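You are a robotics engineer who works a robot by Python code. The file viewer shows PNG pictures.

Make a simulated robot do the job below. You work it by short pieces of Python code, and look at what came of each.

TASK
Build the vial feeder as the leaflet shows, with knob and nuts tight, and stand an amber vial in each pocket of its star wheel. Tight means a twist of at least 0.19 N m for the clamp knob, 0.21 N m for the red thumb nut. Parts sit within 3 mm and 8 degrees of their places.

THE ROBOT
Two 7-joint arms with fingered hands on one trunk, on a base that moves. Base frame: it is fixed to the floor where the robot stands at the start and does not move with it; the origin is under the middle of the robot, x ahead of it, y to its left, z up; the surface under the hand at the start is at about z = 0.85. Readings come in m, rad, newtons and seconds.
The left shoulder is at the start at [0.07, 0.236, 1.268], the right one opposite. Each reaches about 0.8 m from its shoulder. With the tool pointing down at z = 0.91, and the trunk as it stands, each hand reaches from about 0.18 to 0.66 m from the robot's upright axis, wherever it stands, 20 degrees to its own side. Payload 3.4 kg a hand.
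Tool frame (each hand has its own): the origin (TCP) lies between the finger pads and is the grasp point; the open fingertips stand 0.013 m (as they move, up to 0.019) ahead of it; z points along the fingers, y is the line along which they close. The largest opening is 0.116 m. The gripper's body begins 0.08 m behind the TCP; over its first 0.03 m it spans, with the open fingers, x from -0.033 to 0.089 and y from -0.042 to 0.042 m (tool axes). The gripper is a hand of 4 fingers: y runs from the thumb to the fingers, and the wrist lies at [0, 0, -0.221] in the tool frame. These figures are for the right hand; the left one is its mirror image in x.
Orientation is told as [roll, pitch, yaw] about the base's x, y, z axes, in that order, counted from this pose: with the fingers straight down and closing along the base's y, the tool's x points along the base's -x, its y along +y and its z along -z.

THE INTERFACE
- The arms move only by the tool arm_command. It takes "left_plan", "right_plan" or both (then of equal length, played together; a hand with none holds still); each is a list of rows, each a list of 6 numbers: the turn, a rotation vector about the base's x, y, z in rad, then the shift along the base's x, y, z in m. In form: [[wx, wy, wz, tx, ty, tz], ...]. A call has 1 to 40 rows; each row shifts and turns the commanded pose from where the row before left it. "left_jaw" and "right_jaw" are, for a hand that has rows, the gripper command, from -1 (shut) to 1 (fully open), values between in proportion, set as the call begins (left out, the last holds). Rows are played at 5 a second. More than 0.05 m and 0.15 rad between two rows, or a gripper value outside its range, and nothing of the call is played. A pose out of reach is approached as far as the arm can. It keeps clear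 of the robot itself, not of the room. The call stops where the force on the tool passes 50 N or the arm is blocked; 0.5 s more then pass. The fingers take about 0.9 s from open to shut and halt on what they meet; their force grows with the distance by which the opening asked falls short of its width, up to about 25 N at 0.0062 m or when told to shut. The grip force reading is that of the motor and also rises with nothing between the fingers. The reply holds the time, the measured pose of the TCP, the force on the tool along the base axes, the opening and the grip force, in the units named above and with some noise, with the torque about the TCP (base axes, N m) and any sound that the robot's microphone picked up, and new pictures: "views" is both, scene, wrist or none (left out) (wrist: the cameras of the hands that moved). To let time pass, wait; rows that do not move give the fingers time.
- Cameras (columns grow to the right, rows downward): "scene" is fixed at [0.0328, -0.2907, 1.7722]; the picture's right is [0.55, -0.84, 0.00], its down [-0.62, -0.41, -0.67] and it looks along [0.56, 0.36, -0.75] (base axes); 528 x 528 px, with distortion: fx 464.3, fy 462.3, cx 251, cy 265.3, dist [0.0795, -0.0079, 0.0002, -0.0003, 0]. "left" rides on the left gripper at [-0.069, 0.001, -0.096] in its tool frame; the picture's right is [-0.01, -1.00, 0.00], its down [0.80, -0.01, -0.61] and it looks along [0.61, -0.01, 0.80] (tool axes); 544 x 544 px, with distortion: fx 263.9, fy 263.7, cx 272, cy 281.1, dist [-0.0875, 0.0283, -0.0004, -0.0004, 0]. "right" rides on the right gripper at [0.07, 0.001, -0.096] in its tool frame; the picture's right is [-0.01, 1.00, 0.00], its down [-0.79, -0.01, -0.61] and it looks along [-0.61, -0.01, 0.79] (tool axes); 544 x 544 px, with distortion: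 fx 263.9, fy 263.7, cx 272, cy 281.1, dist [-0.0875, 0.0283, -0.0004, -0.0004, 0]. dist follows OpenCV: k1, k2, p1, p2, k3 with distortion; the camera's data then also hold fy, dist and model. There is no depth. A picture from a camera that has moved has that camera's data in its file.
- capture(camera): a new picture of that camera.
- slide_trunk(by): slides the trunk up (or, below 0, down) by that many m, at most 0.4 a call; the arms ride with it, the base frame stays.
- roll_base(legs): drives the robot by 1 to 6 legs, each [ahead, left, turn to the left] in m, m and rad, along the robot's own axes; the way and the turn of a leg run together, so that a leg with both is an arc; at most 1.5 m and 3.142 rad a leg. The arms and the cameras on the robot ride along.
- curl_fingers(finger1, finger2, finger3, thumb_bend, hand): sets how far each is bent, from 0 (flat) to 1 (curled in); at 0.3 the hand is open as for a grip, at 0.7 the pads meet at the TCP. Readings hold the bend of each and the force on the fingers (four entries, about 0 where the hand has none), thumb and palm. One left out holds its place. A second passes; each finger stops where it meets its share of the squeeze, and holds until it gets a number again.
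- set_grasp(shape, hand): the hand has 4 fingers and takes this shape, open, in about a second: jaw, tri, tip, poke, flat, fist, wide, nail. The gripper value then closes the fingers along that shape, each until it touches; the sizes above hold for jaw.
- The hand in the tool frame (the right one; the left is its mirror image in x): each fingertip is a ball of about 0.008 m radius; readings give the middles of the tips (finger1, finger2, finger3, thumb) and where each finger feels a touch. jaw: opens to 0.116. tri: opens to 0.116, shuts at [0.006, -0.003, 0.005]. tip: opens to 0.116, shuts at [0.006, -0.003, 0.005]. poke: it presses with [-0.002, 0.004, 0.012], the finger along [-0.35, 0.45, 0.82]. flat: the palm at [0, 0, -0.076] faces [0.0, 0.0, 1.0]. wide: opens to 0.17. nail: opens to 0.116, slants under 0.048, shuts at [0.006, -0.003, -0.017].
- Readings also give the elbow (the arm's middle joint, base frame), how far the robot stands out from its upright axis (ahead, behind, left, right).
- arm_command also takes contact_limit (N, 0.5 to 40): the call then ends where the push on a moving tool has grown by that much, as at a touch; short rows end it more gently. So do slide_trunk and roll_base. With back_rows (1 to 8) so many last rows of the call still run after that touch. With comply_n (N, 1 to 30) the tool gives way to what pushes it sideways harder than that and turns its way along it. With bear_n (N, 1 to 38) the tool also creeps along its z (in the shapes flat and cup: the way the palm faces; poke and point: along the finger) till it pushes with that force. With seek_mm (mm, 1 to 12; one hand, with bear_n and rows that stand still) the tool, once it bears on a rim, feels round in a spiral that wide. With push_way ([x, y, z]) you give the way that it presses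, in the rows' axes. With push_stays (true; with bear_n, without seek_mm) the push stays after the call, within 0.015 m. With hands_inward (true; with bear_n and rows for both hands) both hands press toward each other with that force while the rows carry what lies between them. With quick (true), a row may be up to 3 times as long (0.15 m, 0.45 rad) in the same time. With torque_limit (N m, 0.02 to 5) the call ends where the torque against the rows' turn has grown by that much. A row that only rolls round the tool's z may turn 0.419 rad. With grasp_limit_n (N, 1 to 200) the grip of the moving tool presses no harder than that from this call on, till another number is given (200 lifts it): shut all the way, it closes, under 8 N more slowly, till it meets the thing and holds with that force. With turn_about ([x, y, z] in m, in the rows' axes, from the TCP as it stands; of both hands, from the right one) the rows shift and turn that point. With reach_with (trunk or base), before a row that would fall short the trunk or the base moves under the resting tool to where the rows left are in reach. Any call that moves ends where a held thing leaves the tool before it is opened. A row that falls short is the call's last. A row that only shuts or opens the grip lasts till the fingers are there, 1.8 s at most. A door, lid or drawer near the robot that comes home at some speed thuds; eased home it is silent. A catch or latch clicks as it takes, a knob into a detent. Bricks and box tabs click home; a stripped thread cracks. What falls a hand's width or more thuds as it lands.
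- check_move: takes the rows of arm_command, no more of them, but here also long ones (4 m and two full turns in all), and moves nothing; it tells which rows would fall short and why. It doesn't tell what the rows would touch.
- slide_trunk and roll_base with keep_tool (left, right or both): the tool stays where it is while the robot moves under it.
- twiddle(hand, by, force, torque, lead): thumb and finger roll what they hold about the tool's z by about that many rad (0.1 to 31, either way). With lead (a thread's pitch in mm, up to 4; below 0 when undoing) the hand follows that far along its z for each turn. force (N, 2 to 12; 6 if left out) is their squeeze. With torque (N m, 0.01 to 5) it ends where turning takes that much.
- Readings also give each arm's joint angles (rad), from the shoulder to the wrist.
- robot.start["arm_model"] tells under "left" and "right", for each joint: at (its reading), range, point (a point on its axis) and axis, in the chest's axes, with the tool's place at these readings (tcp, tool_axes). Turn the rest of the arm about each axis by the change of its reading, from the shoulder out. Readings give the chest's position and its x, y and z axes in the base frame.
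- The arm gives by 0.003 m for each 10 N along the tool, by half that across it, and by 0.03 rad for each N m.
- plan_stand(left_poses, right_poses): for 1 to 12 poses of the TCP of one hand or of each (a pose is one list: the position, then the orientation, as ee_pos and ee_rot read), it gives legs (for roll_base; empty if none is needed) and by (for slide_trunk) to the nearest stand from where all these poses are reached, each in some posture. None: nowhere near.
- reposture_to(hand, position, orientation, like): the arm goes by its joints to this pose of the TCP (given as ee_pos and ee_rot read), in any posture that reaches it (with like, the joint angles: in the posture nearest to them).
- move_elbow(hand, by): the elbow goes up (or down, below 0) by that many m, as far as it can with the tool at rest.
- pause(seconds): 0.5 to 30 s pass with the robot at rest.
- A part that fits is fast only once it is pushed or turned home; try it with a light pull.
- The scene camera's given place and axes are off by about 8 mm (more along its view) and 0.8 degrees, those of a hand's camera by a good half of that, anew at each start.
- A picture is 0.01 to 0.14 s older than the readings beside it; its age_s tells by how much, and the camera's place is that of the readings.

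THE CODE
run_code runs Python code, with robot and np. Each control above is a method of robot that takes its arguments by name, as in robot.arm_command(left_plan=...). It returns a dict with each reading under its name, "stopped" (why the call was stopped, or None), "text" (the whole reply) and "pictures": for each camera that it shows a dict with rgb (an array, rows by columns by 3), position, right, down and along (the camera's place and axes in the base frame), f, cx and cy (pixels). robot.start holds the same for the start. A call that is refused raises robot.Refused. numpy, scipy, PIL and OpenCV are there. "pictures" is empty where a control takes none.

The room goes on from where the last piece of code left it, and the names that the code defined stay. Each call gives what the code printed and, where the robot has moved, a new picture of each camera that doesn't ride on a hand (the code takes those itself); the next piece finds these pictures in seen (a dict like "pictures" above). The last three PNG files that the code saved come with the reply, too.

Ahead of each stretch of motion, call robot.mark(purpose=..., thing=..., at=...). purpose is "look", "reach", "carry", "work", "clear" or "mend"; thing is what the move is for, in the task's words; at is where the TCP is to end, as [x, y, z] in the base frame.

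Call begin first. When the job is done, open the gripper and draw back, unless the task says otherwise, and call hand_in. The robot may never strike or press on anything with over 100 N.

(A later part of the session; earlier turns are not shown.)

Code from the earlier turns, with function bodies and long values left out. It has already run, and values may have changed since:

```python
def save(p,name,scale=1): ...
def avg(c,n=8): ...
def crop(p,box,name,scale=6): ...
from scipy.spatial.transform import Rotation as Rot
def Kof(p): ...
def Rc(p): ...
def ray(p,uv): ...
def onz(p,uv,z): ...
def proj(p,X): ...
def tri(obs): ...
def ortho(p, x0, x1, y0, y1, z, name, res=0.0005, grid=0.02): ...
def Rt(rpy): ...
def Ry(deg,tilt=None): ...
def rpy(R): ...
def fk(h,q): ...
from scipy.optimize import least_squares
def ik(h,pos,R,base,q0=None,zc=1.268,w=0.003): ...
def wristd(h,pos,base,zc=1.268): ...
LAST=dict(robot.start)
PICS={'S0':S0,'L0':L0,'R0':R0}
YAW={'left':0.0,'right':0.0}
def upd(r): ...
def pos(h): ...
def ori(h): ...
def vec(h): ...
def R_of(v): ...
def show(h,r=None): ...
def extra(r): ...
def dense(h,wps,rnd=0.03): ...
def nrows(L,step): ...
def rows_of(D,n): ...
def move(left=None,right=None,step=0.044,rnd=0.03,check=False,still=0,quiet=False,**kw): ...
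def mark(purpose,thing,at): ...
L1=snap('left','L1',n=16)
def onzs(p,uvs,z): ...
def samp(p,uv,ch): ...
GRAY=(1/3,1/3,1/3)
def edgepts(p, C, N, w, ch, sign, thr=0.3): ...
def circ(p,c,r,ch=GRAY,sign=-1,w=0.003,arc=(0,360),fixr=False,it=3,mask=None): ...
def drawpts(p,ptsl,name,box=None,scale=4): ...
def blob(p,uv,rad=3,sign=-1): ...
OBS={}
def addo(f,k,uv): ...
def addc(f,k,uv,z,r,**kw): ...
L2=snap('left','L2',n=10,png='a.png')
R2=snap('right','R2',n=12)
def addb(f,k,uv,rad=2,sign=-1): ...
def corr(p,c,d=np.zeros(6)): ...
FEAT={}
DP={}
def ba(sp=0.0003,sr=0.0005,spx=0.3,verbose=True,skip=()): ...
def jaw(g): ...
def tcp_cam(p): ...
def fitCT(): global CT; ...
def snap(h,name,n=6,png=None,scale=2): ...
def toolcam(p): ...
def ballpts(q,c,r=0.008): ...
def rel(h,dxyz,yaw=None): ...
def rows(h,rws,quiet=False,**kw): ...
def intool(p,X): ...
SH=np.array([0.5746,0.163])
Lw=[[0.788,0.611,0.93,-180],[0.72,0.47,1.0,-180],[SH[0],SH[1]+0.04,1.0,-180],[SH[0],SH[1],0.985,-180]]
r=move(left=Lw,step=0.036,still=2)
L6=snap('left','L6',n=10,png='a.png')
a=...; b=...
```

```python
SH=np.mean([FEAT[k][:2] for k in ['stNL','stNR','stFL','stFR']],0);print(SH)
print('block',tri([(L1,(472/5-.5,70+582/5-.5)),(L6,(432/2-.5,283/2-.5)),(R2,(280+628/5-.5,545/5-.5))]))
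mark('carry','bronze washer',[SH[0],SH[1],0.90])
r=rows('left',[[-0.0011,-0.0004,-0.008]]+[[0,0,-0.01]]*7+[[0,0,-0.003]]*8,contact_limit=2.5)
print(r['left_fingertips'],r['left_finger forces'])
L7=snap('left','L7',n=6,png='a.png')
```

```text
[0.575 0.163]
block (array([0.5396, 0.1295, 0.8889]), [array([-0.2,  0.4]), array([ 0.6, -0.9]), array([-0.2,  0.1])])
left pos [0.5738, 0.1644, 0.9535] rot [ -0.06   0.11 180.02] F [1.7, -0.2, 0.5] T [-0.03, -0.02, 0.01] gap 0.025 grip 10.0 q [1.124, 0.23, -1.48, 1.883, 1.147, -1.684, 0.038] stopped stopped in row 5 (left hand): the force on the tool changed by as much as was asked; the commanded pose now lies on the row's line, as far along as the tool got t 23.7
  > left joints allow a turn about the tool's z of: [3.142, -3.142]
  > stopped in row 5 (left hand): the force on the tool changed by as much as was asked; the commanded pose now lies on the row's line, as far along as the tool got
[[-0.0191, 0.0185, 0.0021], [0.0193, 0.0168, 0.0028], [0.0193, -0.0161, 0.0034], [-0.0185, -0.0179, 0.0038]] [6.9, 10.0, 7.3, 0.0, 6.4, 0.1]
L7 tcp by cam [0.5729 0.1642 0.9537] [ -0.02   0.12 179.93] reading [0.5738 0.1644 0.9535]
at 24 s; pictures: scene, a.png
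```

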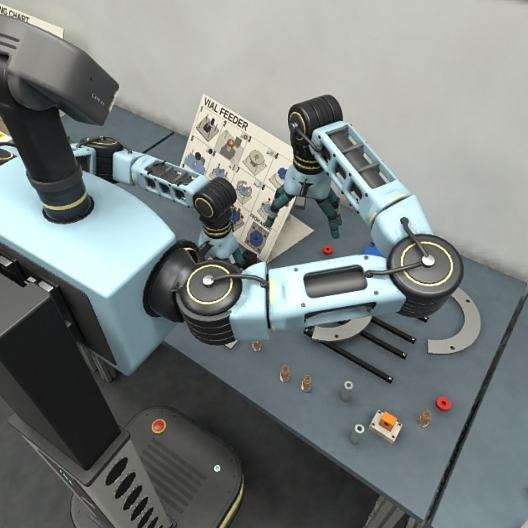

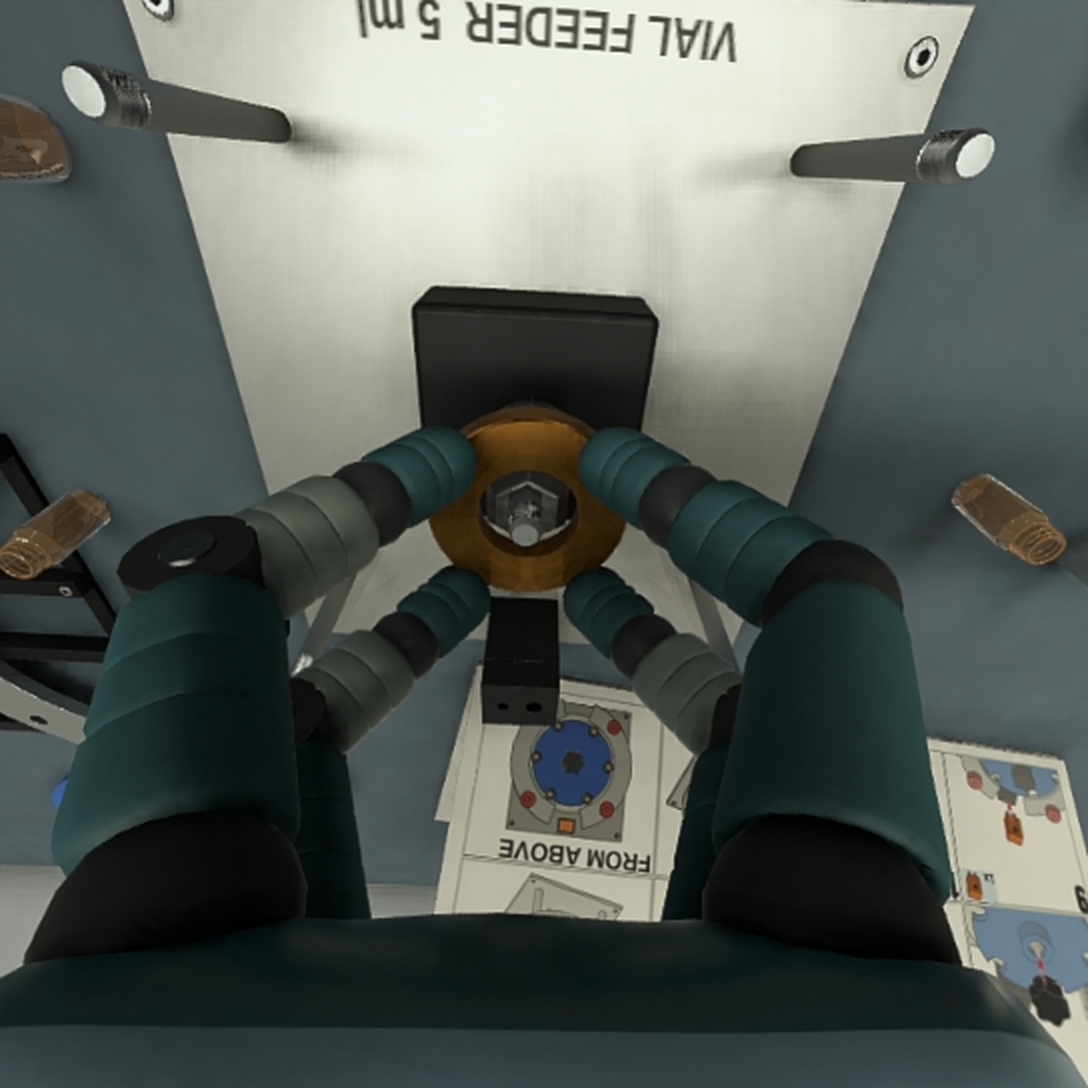

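```python
L7=snap('left','L7',n=12)
for a in [('scNL','L7',(461.5,28),5),('stNR','L7',(41.5,45),14,1),('stNL','L7',(487,77),13,1),('phS','L7',(251,352.5),4),('phB','L7',(266.7,353),5),('shaft','L7',(262,266),7,1)]:
    print(a[0],addb(*a))
o=circ(L7,onz(L7,(262,266),0.949),0.003,w=0.0012);print(o['c'],o['r'],o['uv']);addo('shaft','L7',o['uv'])
ba(sp=0.0006,sr=0.001,verbose=False);print(FEAT['shaft'],DP['L7'],DP['L6'])
for z in [0.9405,0.9425,0.9445]:
    b=circ(L7,onz(L7,(264,254),z),0.012,ch=(1,0,-1),sign=1,w=0.002,mask=lambda a:(np.abs(a-180)<100));print(b['c'],b['r'])
drawpts(L7,[o['E'],b['E']],'a.png',(225,195,305,305),11)
```

```text
L7 tcp by cam [0.5729 0.1642 0.9537] [ -0.02   0.12 179.93] reading [0.5738 0.1644 0.9535]
scNL [461.3323  28.1913]
stNR [46.8022 45.424 ]
stNL [484.8765  76.6442]
phS [250.904  352.6741]
phB [266.5591 353.1148]
shaft [263.8904 268.6233]
[0.5733 0.1637 0.949 ] 0.003044502963033578 [262.0652 267.3098]
cost 100.09150202964919 n 114
CAL {'left': array([  3.415 ,  -0.435 ,   0.4555, -10.9736,  -0.96  ,  -4.4471]), 'right': array([ 1.5506,  0.3505, -0.5484, -2.2382,  1.7803,  1.3728])} sd [0.5181 1.3791 1.7312 1.4742 1.51   1.4503 1.1207 1.5215 1.8252 1.6998 1.8186 1.7747]
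[0.5747 0.1626 0.9501] [ 0.0017 -0.0006  0.0002 -0.0006  0.0006  0.0001] [-0.0013  0.0003 -0.0005  0.0003 -0.0007 -0.0007]
[0.5755 0.1632 0.9405] 0.012313654531478304
[0.5742 0.1633 0.9425] 0.012085961798654375
[0.5729 0.1633 0.9445] 0.011858381876807034
at 24 s; pictures: a.png
```

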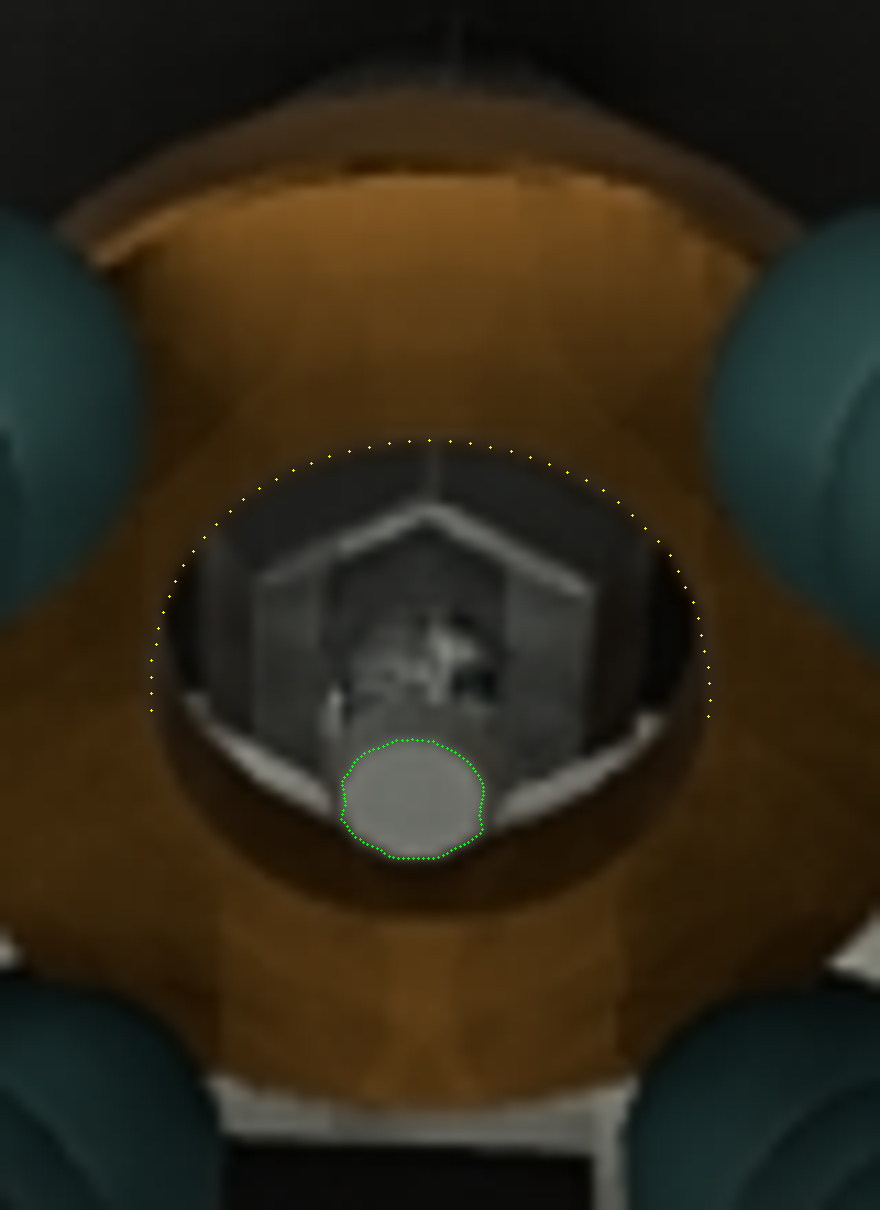

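```python
for k in ['L6','L7']:
    for f in ['stNR','stNL']:
        o=circ(PICS[k],FEAT[f],0.003,w=0.0012);addo(f,k,o['uv']);print(k,f,o['r'],o['uv'],o['res'])
mark('carry','bronze washer',[SH[0],SH[1],0.905])
r=rows('left',[[0.0008,-0.0006,-0.001]]+[[0,0,-0.005]]*8+[[0,0,-0.0025]]*6,contact_limit=4)
print(r['left_fingertips'],r['left_finger forces'])
L8=snap('left','L8',n=6,png='a.png')
```

```text
L6 stNR 0.0030451395706512147 [94.9644 50.0398] 2.6346198103031817e-05
L6 stNL 0.0030139245277003633 [441.1313  73.8531] 3.959208137589883e-05
L7 stNR 0.003011900203890389 [41.6206 45.6892] 2.2934072378697065e-05
L7 stNL 0.003015392740888663 [487.0568  77.6167] 2.5102316114588435e-05
left pos [0.5747, 0.1636, 0.9078] rot [ -0.17   0.   180.02] F [1.4, 0.9, -2.6] T [0.02, -0.02, 0.02] gap 0.025 grip 10.6 q [1.061, 0.225, -1.548, 1.812, 1.063, -1.599, 0.003] stopped stopped in row 13 (left hand): the force on the tool changed by as much as was asked; the commanded pose now lies on the row's line, as far along as the tool got t 26.8
  > left joints allow a turn about the tool's z of: [3.142, -3.491]
  > stopped in row 13 (left hand): the force on the tool changed by as much as was asked; the commanded pose now lies on the row's line, as far along as the tool got
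[[-0.0191, 0.0185, 0.0021], [0.0193, 0.0168, 0.0028], [0.0193, -0.0161, 0.0034], [-0.0185, -0.0179, 0.0038]] [8.0, 10.3, 8.5, 0.1, 7.0, 0.0]
L8 tcp by cam [0.5753 0.1624 0.9081] [ -0.16  -0.02 179.92] reading [0.5747 0.1636 0.9078]
at 27 s; pictures: scene, a.png
```

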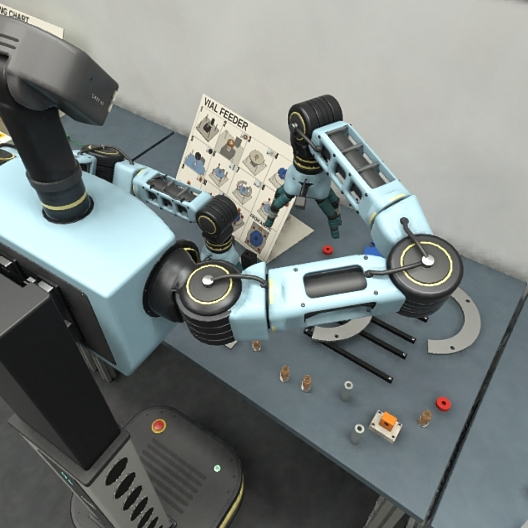

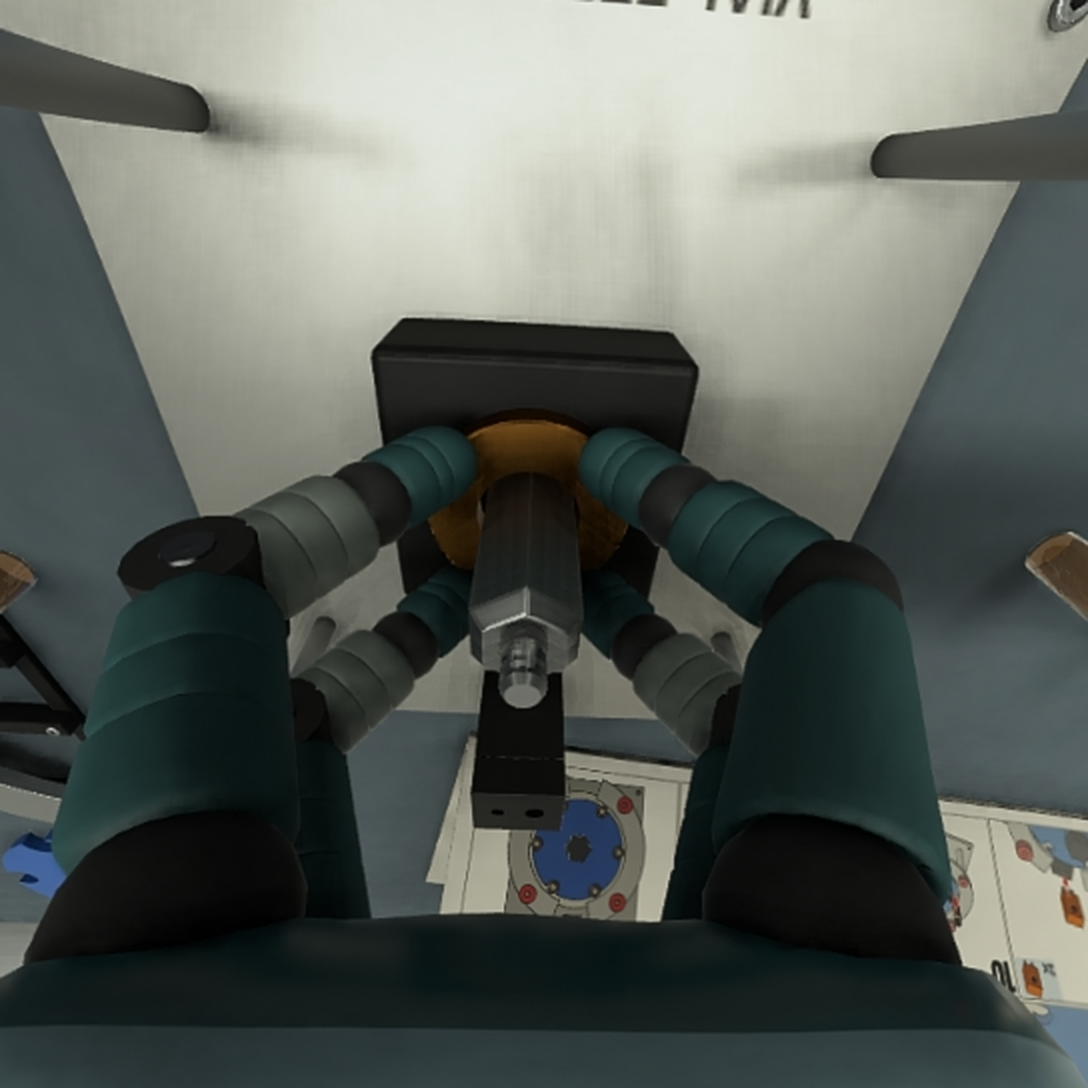

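```python
L8=snap('left','L8',n=12)
o=circ(L8,onz(L8,(261,345),0.95),0.003,w=0.0012);print(o['c'],o['r'],o['uv']);addo('shaft','L8',o['uv'])
addb('phS','L8',(248.5,405.5),4);addb('phB','L8',(267,406.5),6)
addo('blkNR','L1',(472/5-.5,70+582/5-.5));addo('blkNR','L6',(432/2-.5,283/2-.5));addo('blkNR','L8',(372/2-.5,355/2-.5))
addo('blkNL','L8',(698/2-.5,371/2-.5));addo('blkNL','L6',(643/2-.5,292/2-.5))
OBS.pop('blkNR');OBS.pop('blkNL')
ba(sp=0.0009,sr=0.001)
ortho(L8,0.555,0.595,0.143,0.183,0.940,'a.png',0.00005,0.005)
for z in [0.856,0.858,0.86]:
    a=circ(L1,[0.607,0.598,z],0.085,w=0.012,mask=lambda a:(a>150)&(a<300));b=circ(L2,[0.607,0.598,z],0.085,w=0.012,mask=lambda a:(a<20)|(a>330),fixr=True);print(a['c'],a['r'],a['res'],b['c'])
ortho(L1,0.565,0.645,0.56,0.64,0.87,'b.png',0.0001,0.01)
crop(L8,(215,260,310,370),'c.png',10)
```

```text
L8 tcp by cam [0.5753 0.1624 0.9081] [ -0.16  -0.02 179.92] reading [0.5747 0.1636 0.9078]
[0.5749 0.1625 0.95  ] 0.0030491550736997265 [260.7568 347.7484]
cost 64.67638014841445 n 120
CAL {'left': array([  3.5467,  -0.8836,   0.2708, -12.6547,  -0.9194,  -5.0465]), 'right': array([ 1.6359,  0.207 , -0.7968, -3.3964,  1.6124,  0.797 ])} sd [0.6277 1.4137 1.7611 1.4898 1.6904 1.7105 1.2985 1.6095 1.8841 1.7854 1.9871 2.0077]
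L0 d [ 0.01 -0.15  0.15 -0.18  0.04  0.78] stNL(-0.4,0.5) stNR(0.2,-0.8)
L1 d [-0.32  0.48  0.54  0.02  0.43  0.27] 
L2 d [ 0.5   0.26  0.46  0.03 -0.21  0.06] 
L3 d [-0.21 -0.66 -0.08 -0.11  0.04 -0.06] 
L4 d [-0.17  0.09 -0.12  0.01  0.03  0.01] 
L6 d [-1.01  0.28 -0.22 -0.24 -0.16 -0.71] 
L7 d [ 1.67 -0.53 -0.58  0.04 -0.38 -0.27] 
L8 d [-0.37  0.23 -0.22 -0.   -0.08  0.02] 
R0 d [ 0.35 -0.11  0.03  0.09 -0.44  0.36] 
R1 d [ 0.1   0.36  0.    0.53  0.03 -0.29] 
R2 d [-0.54 -0.24  0.04 -0.68  0.29 -0.06] 
nut1 [0.4613 0.4106 0.861 ] [0.7 0.8 3.1]
nut2 [0.4828 0.3405 0.861 ] [0.6 0.6 3.1]
nut4 [0.8606 0.0167 0.861 ] [2.2 1.1 3.1]
sp1 [0.4595 0.4931 0.9109] [0.7 0.8 2.3]
sp2 [0.6454 0.427  0.9109] [0.7 0.8 2.3]
sp3 [ 0.4987 -0.2099  0.9109] [1.1 1.2 2.3]
sp4 [ 0.429  -0.2652  0.9109] [1.3 1.3 2.3]
scNL [0.4791 0.2667 0.8618] [0.5 0.5 2.3]
scNR [0.471  0.0672 0.8618] [0.7 0.7 2.3]
scFL [0.6988 0.2576 0.8618] [0.8 0.7 2.3]
g1a [ 0.6164 -0.1305  0.8708] [1.1 1.1 2.4]
g1b [ 0.7694 -0.1371  0.8708] [1.4 1.2 2.4]
stNL [0.5014 0.2421 0.9355] [0.5 0.5 2.2]
washer [0.7887 0.6105 0.8565] [1.3 0.8 3.4]
scFR [0.6914 0.058  0.8618] [0.9 0.8 2.3]
stNR [0.4952 0.0901 0.9354] [0.7 0.7 2.2]
shaft [0.5744 0.1629 0.9496] [0.7 0.6 2.2]
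stFR [0.6476 0.0835 0.9354] [0.8 0.7 2.2]
phS [0.6862 0.1512 0.9139] [0.8 0.7 2.2]
phB [0.6866 0.1642 0.914 ] [0.8 0.7 2.2]
stFL [0.6535 0.236  0.9354] [0.7 0.6 2.2]
[0.6084 0.6084 0.856 ] 0.0907732651184298 5.65651382373189e-05 [0.6129 0.606  0.856 ]
[0.6076 0.6067 0.858 ] 0.09021435535819286 5.50185047221291e-05 [0.6131 0.6057 0.858 ]
[0.6069 0.6051 0.86  ] 0.08966118060530875 5.020003723134325e-05 [0.6132 0.6054 0.86  ]
at 27 s; pictures: a.png, b.png, c.png
```

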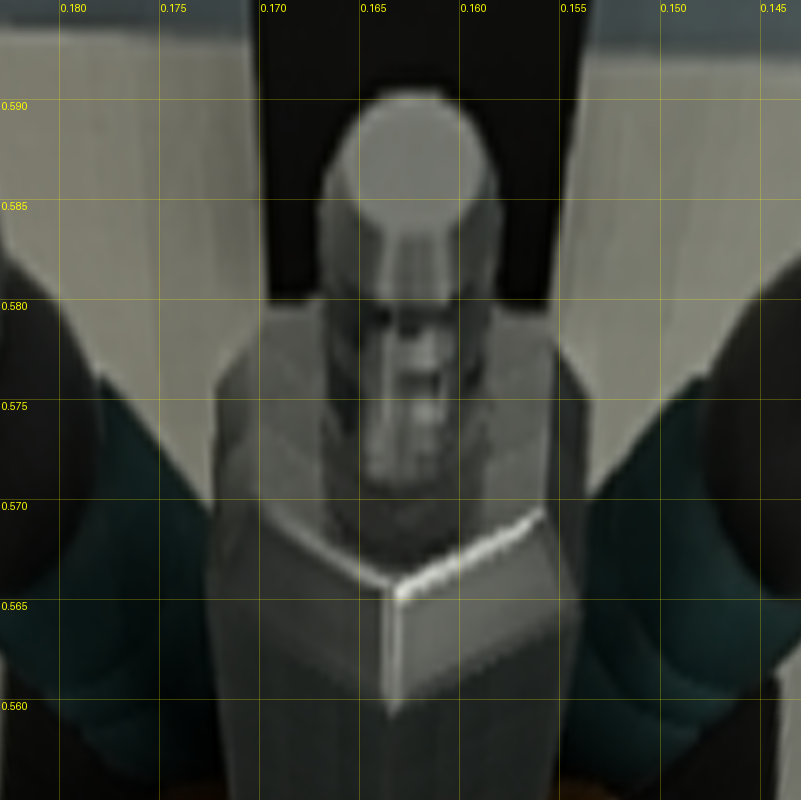

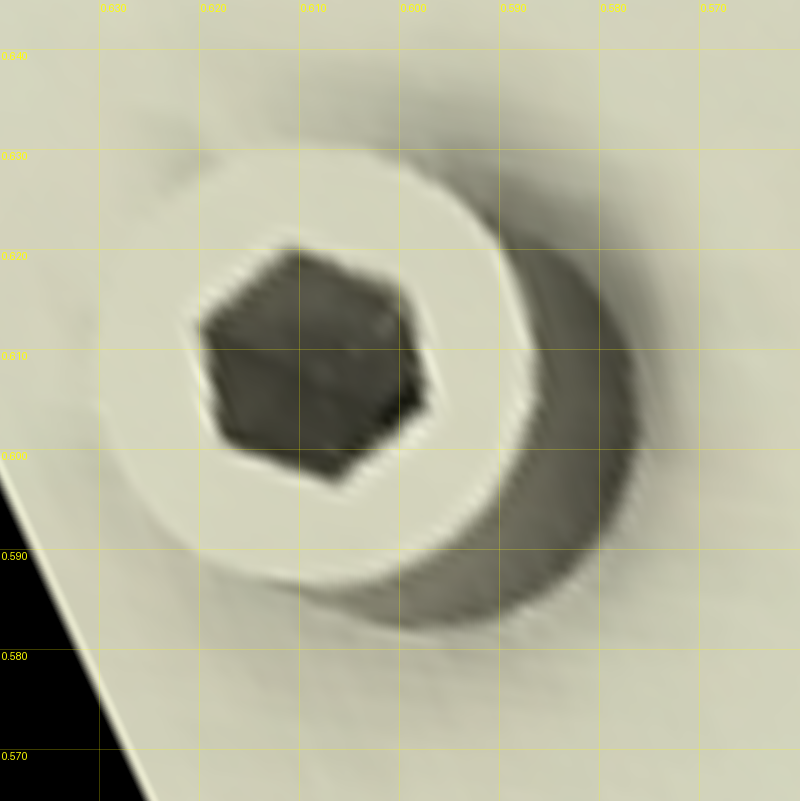

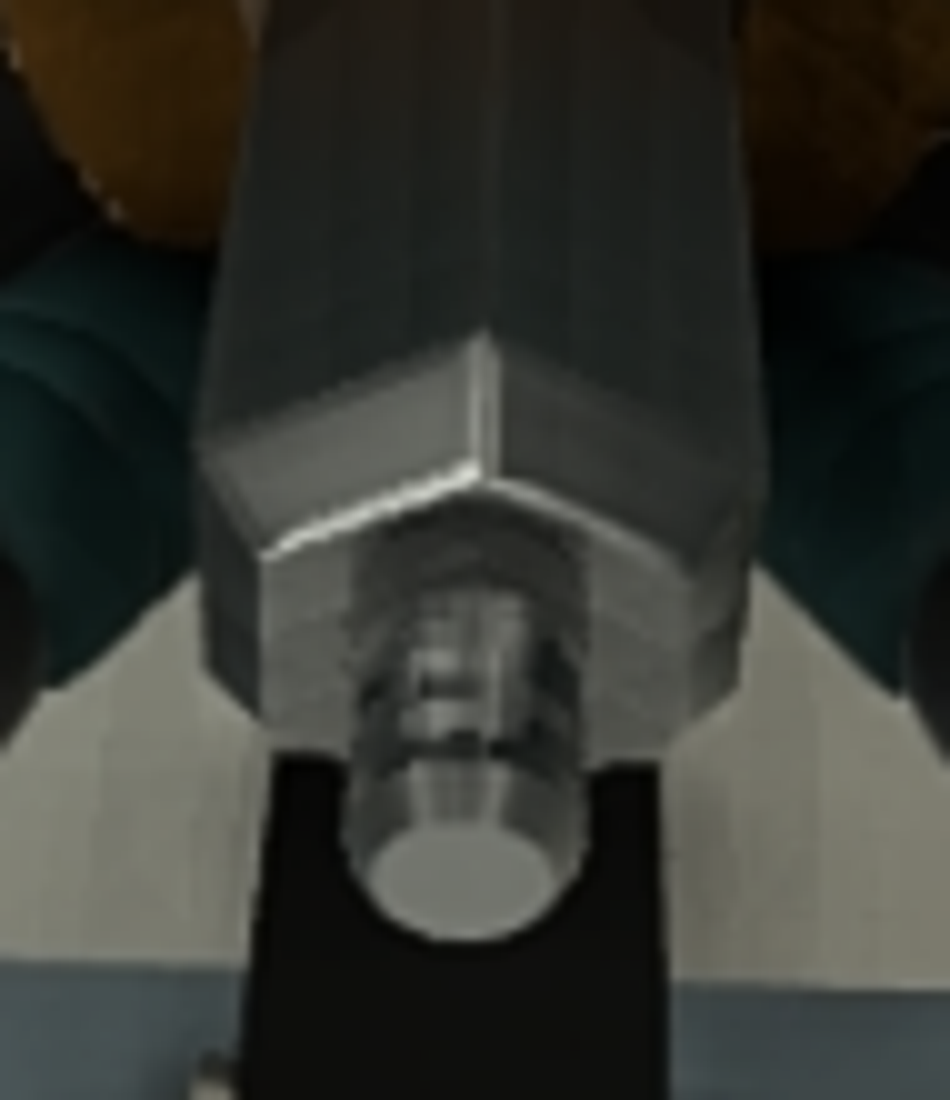

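```python
def move(left=None,right=None,step=0.044,rnd=0.03,check=False,still=0,pre=0,quiet=False,**kw):
    Ds={h:dense(h,w,rnd) for h,w in [('left',left),('right',right)] if w is not None}
    n=max(nrows(L,step) for D,L in Ds.values())
    while True:
        plans={h:rows_of(D,n) for h,(D,L) in Ds.items()}
        if all(np.linalg.norm(r[:3])<0.149 and np.linalg.norm(r[3:])<0.0495 for p in plans.values() for r in p): break
        n+=1
    plans={h:[[0.]*6]*pre+[[float(x) for x in r] for r in p]+[[0.]*6]*still for h,p in plans.items()}
    if n+still+pre>40: raise ValueError('too many rows %d'%n)
    rc=robot.check_move(**{h+'_plan':p for h,p in plans.items()})
    if check: print(n,'rows:',rc['text']);return rc
    if 'every row is in reach' not in rc['text'] and not kw.pop('force',False): raise ValueError(rc['text'])
    kw.pop('force',None)
    r=robot.arm_command(**{h+'_plan':p for h,p in plans.items()},**kw)
    for h,(D,L) in Ds.items():
        YAW[h]=D[-1][3] if not r['stopped'] else (YAW[h]+D[-1][3])/2
    upd(r)
    if not quiet:
        for h in Ds: show(h)
        extra(r)
    return r
def fing(h): print(h,'tips',LAST[h+'_fingertips'],'f',LAST[h+'_finger forces'])
x,y,z=pos('left')
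mark('clear','bronze washer',[x,y,0.975])
r=move(left=[[x,y,0.975,-180]],pre=2,left_jaw=jaw(0.054),step=0.03)
L9=snap('left','L9',png='a.png')
mark('reach','white disc',[0.607,0.606,0.905])
r=move(left=[[x,y+0.03,0.995,-180],[0.607,0.56,0.985,-168],[0.607,0.606,0.95,-167],[0.607,0.606,0.905,-167]],still=1)
L10=snap('left','L10',n=10,png='b.png')
```

```text
left pos [0.5721, 0.1622, 0.976] rot [ -0.06   0.   179.91] F [-0.3, -0.7, 0.4] T [0.01, 0.0, 0.02] gap 0.0537 grip 0.0 q [1.143, 0.216, -1.435, 1.901, 1.182, -1.737, 0.051] stopped None t 29.4
  > left joints allow a turn about the tool's z of: [3.142, -3.142]
L9 tcp by cam [0.5739 0.1616 0.9763] [  0.    -0.01 179.83] reading [0.5721 0.1622 0.976 ]
left pos [0.6079, 0.6062, 0.9055] rot [   0.      0.17 -167.07] F [0.5, 0.2, -0.2] T [-0.01, 0.06, 0.01] gap 0.0537 grip 0.2 q [0.827, 1.525, -1.262, 1.958, 1.367, -1.18, -0.878] stopped None t 33.4
  > left joints allow a turn about the tool's z of: [2.094, -3.84]
L10 tcp by cam [0.6087 0.607  0.9054] [   0.15    0.14 -167.25] reading [0.6079 0.6062 0.9055]
at 33 s; pictures: scene, a.png, b.png
```

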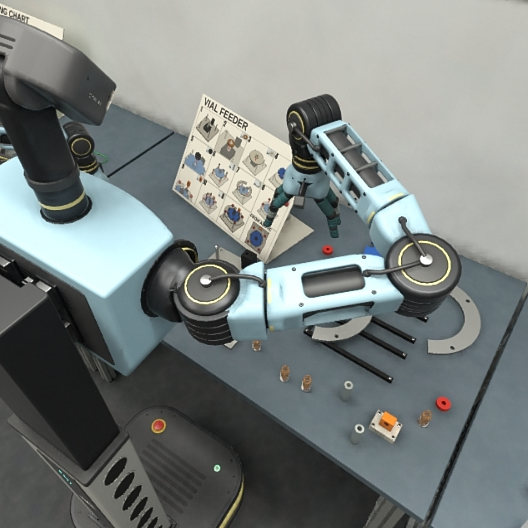

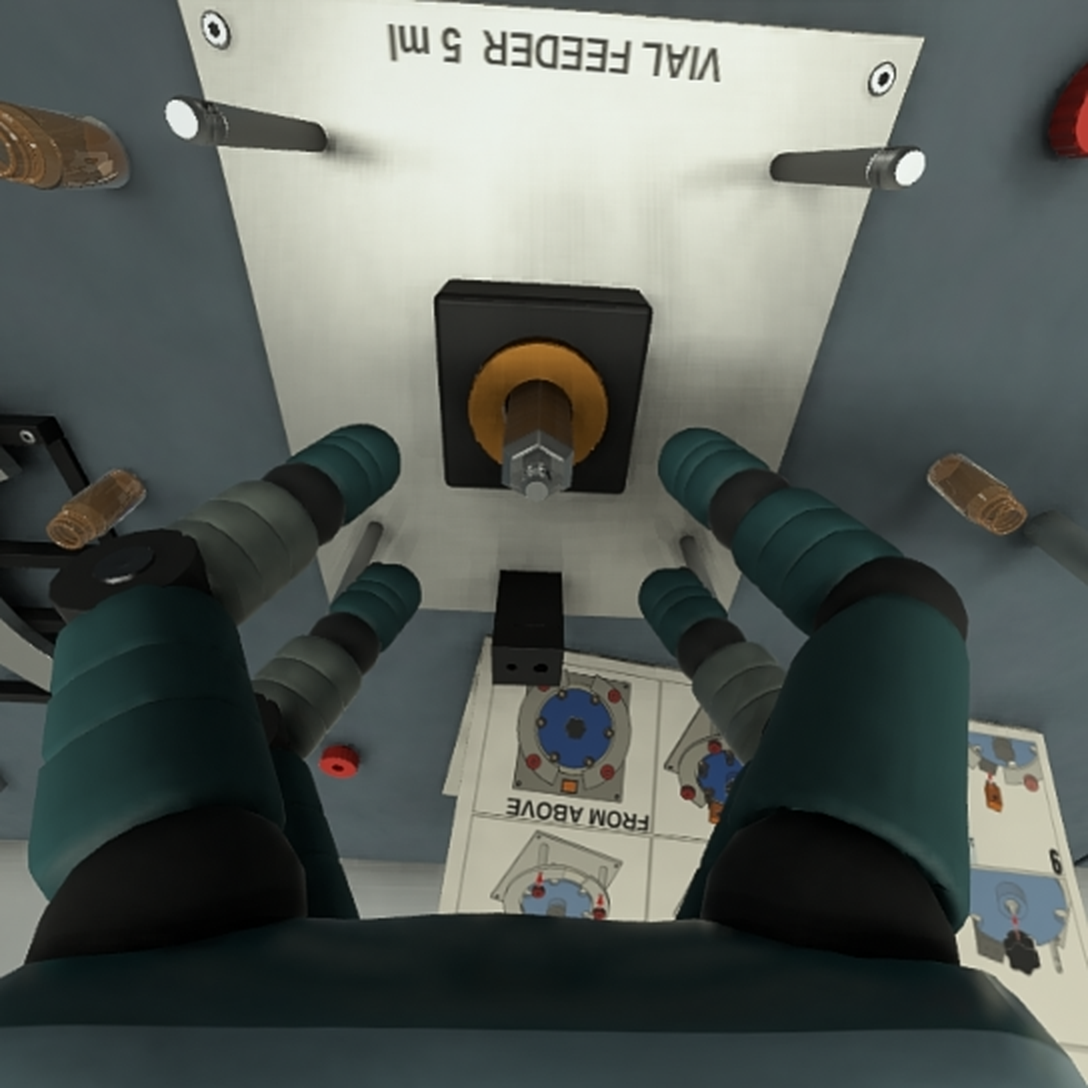

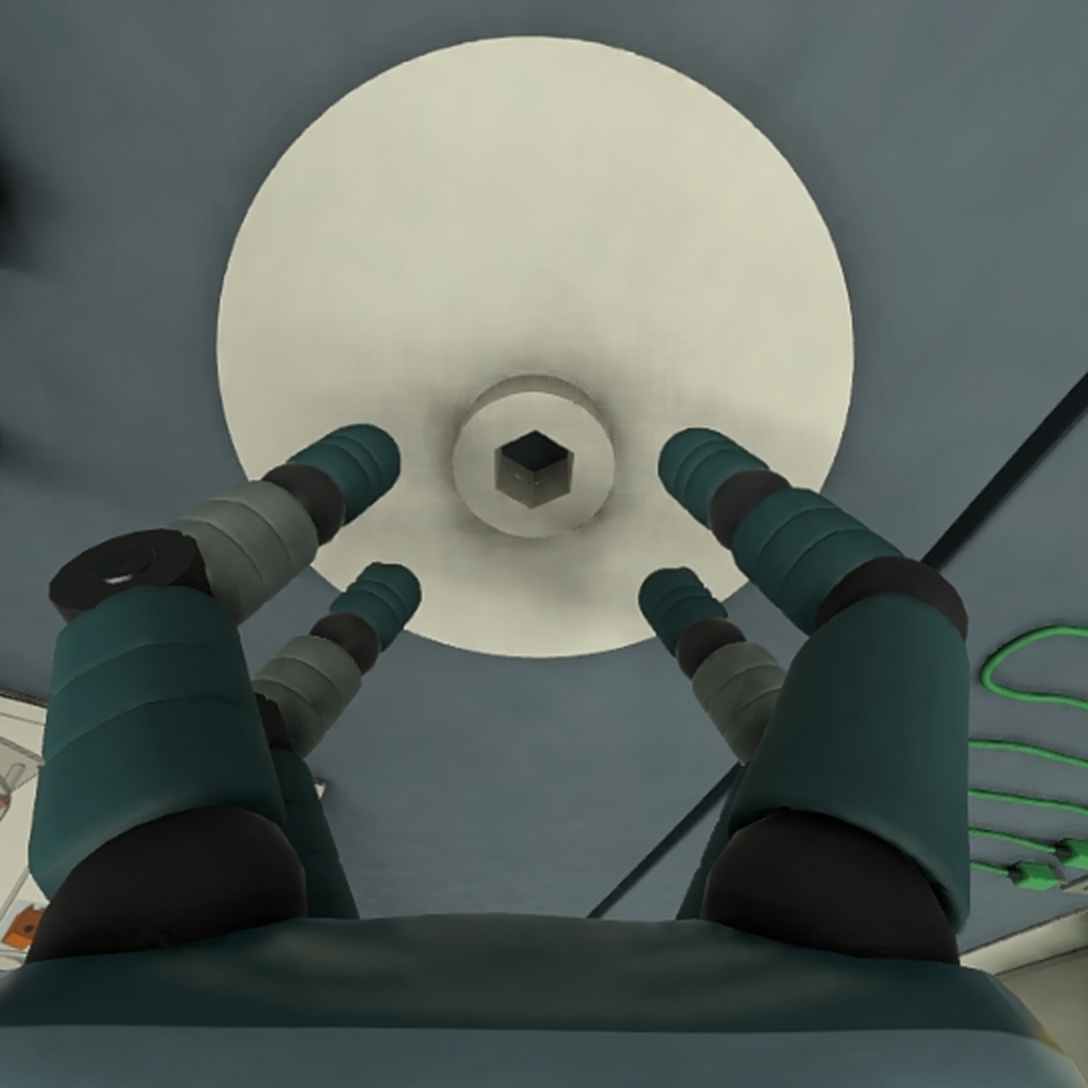

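```python
def hexfit(p,c,af,ang,ch=GRAY,sign=1,w=0.0015,sides=range(6),it=3):
    c=np.array(c,float);x=np.array([c[0],c[1],af/2,np.radians(ang)])
    for k in range(it):
        C=[];N=[];K=[]
        for s in sides:
            a=x[3]+np.radians(30+60*s);n=np.array([np.cos(a),np.sin(a),0]);t=np.array([-n[1],n[0],0])
            for u in np.linspace(-.75,.75,12): C.append(np.r_[x[:2],c[2]]+n*x[2]+t*u*x[2]*0.577);N.append(n);K.append(s)
        E,ok=edgepts(p,np.array(C),np.array(N),w if k==0 else 0.001,ch,sign,thr=0.1);E=E[ok];K=np.array(K)[ok]
        def f(x):
            a=x[3]+np.radians(30+60*K);return (E[:,0]-x[0])*np.cos(a)+(E[:,1]-x[1])*np.sin(a)-x[2]
        s=least_squares(f,x,loss='cauchy',f_scale=0.0002,x_scale=[1e-3,1e-3,1e-3,.1]);x=s.x
    cc=np.r_[x[:2],c[2]];return dict(c=cc,af=2*x[2],ang=np.degrees(x[3]),res=np.median(np.abs(s.fun)),E=proj(p,E),uv=proj(p,cc)[0])
def known(k,circs=(),blobs=()):
    p=PICS[k]
    for f in circs:
        o=circ(p,FEAT[f],0.003,w=0.0022);addo(f,k,o['uv']);print(k,f,o['c']-FEAT[f],'%.4f %.5f'%(o['r'],o['res']))
    for f,rad,sg in blobs:
        uv=proj(p,FEAT[f])[0];b=addb(f,k,uv,rad,sg);print(k,f,b-uv)
known('L9',['stNL','stNR','shaft'],[('scNL',5,-1),('scNR',5,-1),('phS',4,-1),('phB',5,-1)])
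addc('nut4','L9',(169,381),0.861,0.014,ch=(1,0,0))
for k,uv in [('L1',(511.5,176.5)),('L10',(267,234.5))]:
    p=PICS[k];o=hexfit(p,onz(p,uv,0.871),0.0203,10.7);addo('dhub',k,o['uv']);print(k,o['c'],o['af'],o['ang'],o['res'])
a=circ(L10,[0.608,0.607,0.857],0.09,w=0.005);addo('disc','L10',a['uv']);print(a['c'],a['r'],a['res'])
a=circ(L1,[0.608,0.607,0.857],0.09,w=0.005,mask=lambda a:(a>160)|(a<30));addo('disc','L1',a['uv']);print(a['c'],a['r'],a['res'])
ba(sp=0.0009,sr=0.001,verbose=False);print(FEAT['dhub'],FEAT['disc'],DP['L10'],DP['L9'])
o=circ(L9,[SH[0],SH[1],0.896],0.0243,ch=(1,0,-1),mask=lambda a:(a>50)&(a<310));print('washer',o['c'],o['r'],FEAT['shaft'])
def tcp_vis(k):
    p=PICS[k];t,R=tcp_cam(p);d=DP.get(k,np.zeros(6));Rd=Rot.from_rotvec(d[3:]).as_matrix();cp=p['raw']['position'];return cp+d[:3]+Rd@(t-cp),Rd@R
print(tcp_vis('L10')[0])
for z in [0.869,0.871,0.873]:
    o=hexfit(L10,onz(L10,(267,234.5),z),0.0203,10.7);print(o['c'],o['af'],o['ang'])
for z in [0.855,0.857,0.859]:
    a=circ(L10,[0.608,0.607,z],0.09,w=0.005);print(a['c'],a['r'])
```

```text
L9 stNL [0.0009 0.0007 0.    ] 0.0030 0.00003
L9 stNR [ 0.0008 -0.0001  0.    ] 0.0030 0.00003
L9 shaft [0.0011 0.0003 0.    ] 0.0029 0.00004
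L9 scNL [0.7026 1.3674]
L9 scNR [0.7678 1.3486]
L9 phS [0.3069 0.599 ]
L9 phB [0.4794 0.7204]
nut4 L9 [0.8631 0.0132 0.861 ] r 0.0140 n 69 res 0.00010 [168.6391 381.8814]
L1 [0.6081 0.6079 0.871 ] 0.02075556956505496 9.73671014365984 7.761584526348297e-05
L10 [0.6085 0.6075 0.871 ] 0.021085343891948688 10.104274199193013 4.996652303443025e-05
[0.6087 0.6077 0.857 ] 0.09122987745644594 5.1407951194140655e-05
[0.6082 0.6078 0.857 ] 0.09073340322968793 7.59379383666256e-05
cost 74.28134213791354 n 138
CAL {'left': array([  3.559 ,  -1.107 ,   0.1055, -13.5307,  -0.8668,  -5.2384]), 'right': array([ 1.6307,  0.3038, -0.7188, -3.3135,  1.9569,  1.1591])} sd [0.6185 1.407  1.7566 1.4436 1.5719 1.4898 1.2661 1.5886 1.8684 1.7223 1.9074 1.8342]
[0.6079 0.6074 0.8717] [0.6082 0.6076 0.8574] [-0.0001 -0.     -0.     -0.      0.      0.    ] [-0.0008 -0.0002 -0.0004 -0.0003 -0.0009  0.0003]
washer [0.5749 0.1626 0.896 ] 0.024036938553846355 [0.5745 0.163  0.9496]
[0.6086 0.607  0.9053]
[0.6093 0.6077 0.869 ] 0.021419458217682933 10.116195567317485
[0.6082 0.6075 0.871 ] 0.02109160315262434 10.116545770666647
[0.6072 0.6073 0.873 ] 0.02076384971366084 10.117085935204154
[0.6094 0.6078 0.855 ] 0.09252766109686793
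[0.6085 0.6076 0.857 ] 0.09125147489271719
[0.6075 0.6075 0.859 ] 0.08997510086116017
at 33 s; pictures: none, as the robot has not moved
```

```python
mark('reach','white disc',[0.6077,0.6075,0.872])
r=rows('left',[[-0.0009,0.0005,-0.012],[0,0,-0.012],[0,0,-0.005],[0,0,-0.003],[0,0,-0.0012]],contact_limit=3)
r=rows('left',[[0,0,0]]*3,jaw=-1,grasp_limit_n=16);fing('left')
L11=snap('left','L11',n=6,png='a.png')
```

```text
left pos [0.6092, 0.6053, 0.872] rot [   0.      0.17 -167.07] F [-0.2, 0.2, 0.2] T [-0.02, 0.03, 0.02] gap 0.0539 grip 0.0 q [0.778, 1.464, -1.293, 1.89, 1.318, -1.112, -0.873] stopped stopped in row 5 (left hand): the force on the tool changed by as much as was asked; the commanded pose now lies on the row's line, as far along as the tool got t 35.9
  > left joints allow a turn about the tool's z of: [2.094, -3.84]
  > stopped in row 5 (left hand): the force on the tool changed by as much as was asked; the commanded pose now lies on the row's line, as far along as the tool got
left pos [0.6092, 0.6054, 0.8717] rot [   0.17   -0.11 -167.25] F [1.1, -0.1, 0.4] T [-0.02, 0.08, 0.0] gap 0.0272 grip 14.6 q [0.778, 1.464, -1.293, 1.887, 1.321, -1.112, -0.878] stopped None t 38.0
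  > left joints allow a turn about the tool's z of: [2.094, -3.84]
left tips [[-0.0189, 0.0199, 0.0039], [0.0187, 0.0142, 0.0039], [0.019, -0.0169, 0.0044], [-0.0193, -0.0225, 0.004]] f [15.4, 9.8, 10.5, 0.0, 13.2, 0.1]
L11 tcp by cam [0.6097 0.6053 0.8722] [   0.19   -0.07 -167.18] reading [0.6092 0.6054 0.8717]
at 38 s; pictures: scene, a.png
```

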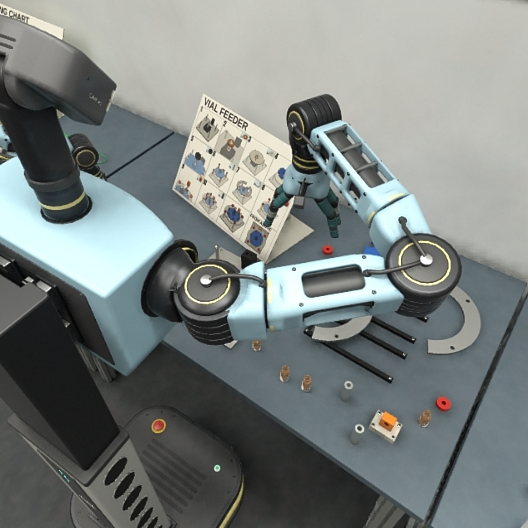

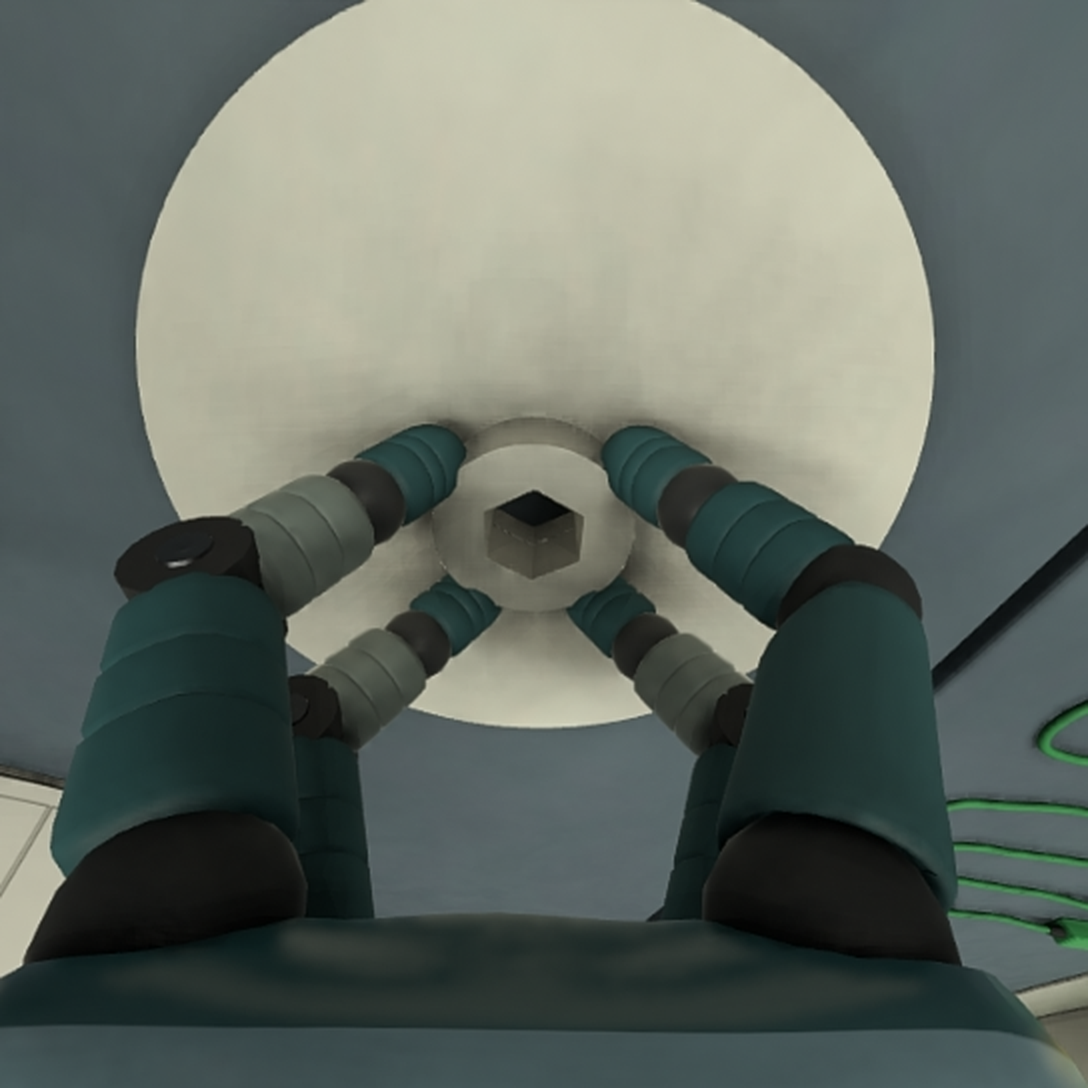

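```python
def discpose(p,z0):
    # fit the disc rim (R=0.09, free tilt) ; returns centre and normal
    c=onz(p,(267,255),z0+0.014);c[2]=z0
    a=circ(p,c,0.09,w=0.008);E=onzs(p,a['E'],z0);o=p['position']
    def f(x):
        n=np.array([x[3],x[4],1]);d=E-o;t=((x[:3]-o)@n)/(d@n);return np.linalg.norm(o+d*t[:,None]-x[:3],axis=1)-0.09
    s=least_squares(f,np.r_[a['c'],0,0],loss='cauchy',f_scale=0.0002,x_scale=[1e-3]*3+[1e-2]*2);return s.x,np.median(np.abs(s.fun))
for k in ['L10','L11']:
    x,e=discpose(PICS[k],0.8585);print(k,x,e,intool(PICS[k],x[:3]))
o=hexfit(L11,onz(L11,(267,265),0.8728),0.0208,10,sign=0);print(o['c'],o['af'],o['ang'],intool(L11,o['c']))
x,y,z=pos('left')
mark('carry','white disc',[SH[0],SH[1],0.985])
r=move(left=[[x,y,0.97,-167],[x,y-0.04,0.995,-168],[SH[0]+0.003,SH[1]+0.03,0.995,-179.5],[SH[0]+0.0015,SH[1]-0.002,0.982,-179.5]],step=0.032,still=2);fing('left')
L12=snap('left','L12',n=10,png='a.png');R4=snap('right','R4',png='b.png')
```

```text
L10 [ 0.6074  0.6074  0.8588 -0.0038 -0.0008] 3.8545088396679805e-05 [-0.0013 -0.0008  0.0465]
L11 [ 0.6062  0.6058  0.8596 -0.0037 -0.001 ] 4.096147544777051e-05 [-0.0033 -0.0014  0.0126]
[0.6066 0.6059 0.8728] 0.02096711092767208 11.157948861773923 [-0.0028 -0.0013 -0.0006]
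left pos [0.5749, 0.1632, 0.9866] rot [   0.06    0.4  -179.28] F [-0.3, 0.5, -4.2] T [0.0, -0.02, -0.01] gap 0.027 grip 16.1 q [1.152, 0.222, -1.41, 1.915, 1.194, -1.758, 0.066] stopped None t 43.5
  > left joints allow a turn about the tool's z of: [3.142, -2.967]
left tips [[-0.0189, 0.0199, 0.0039], [0.019, 0.0132, 0.0039], [0.0188, -0.0161, 0.003], [-0.0193, -0.0225, 0.004]] f [18.3, 14.0, 13.3, 0.1, 18.6, 0.1]
L12 tcp by cam [0.5766 0.1633 0.9868] [   0.24    0.34 -179.28] reading [0.5749 0.1632 0.9866]
R4 tcp by cam [ 0.6376 -0.004   1.1492] [ 0.02 -0.24 19.74] reading [ 0.6398 -0.0048  1.1504]
at 44 s; pictures: scene, a.png, b.png
```

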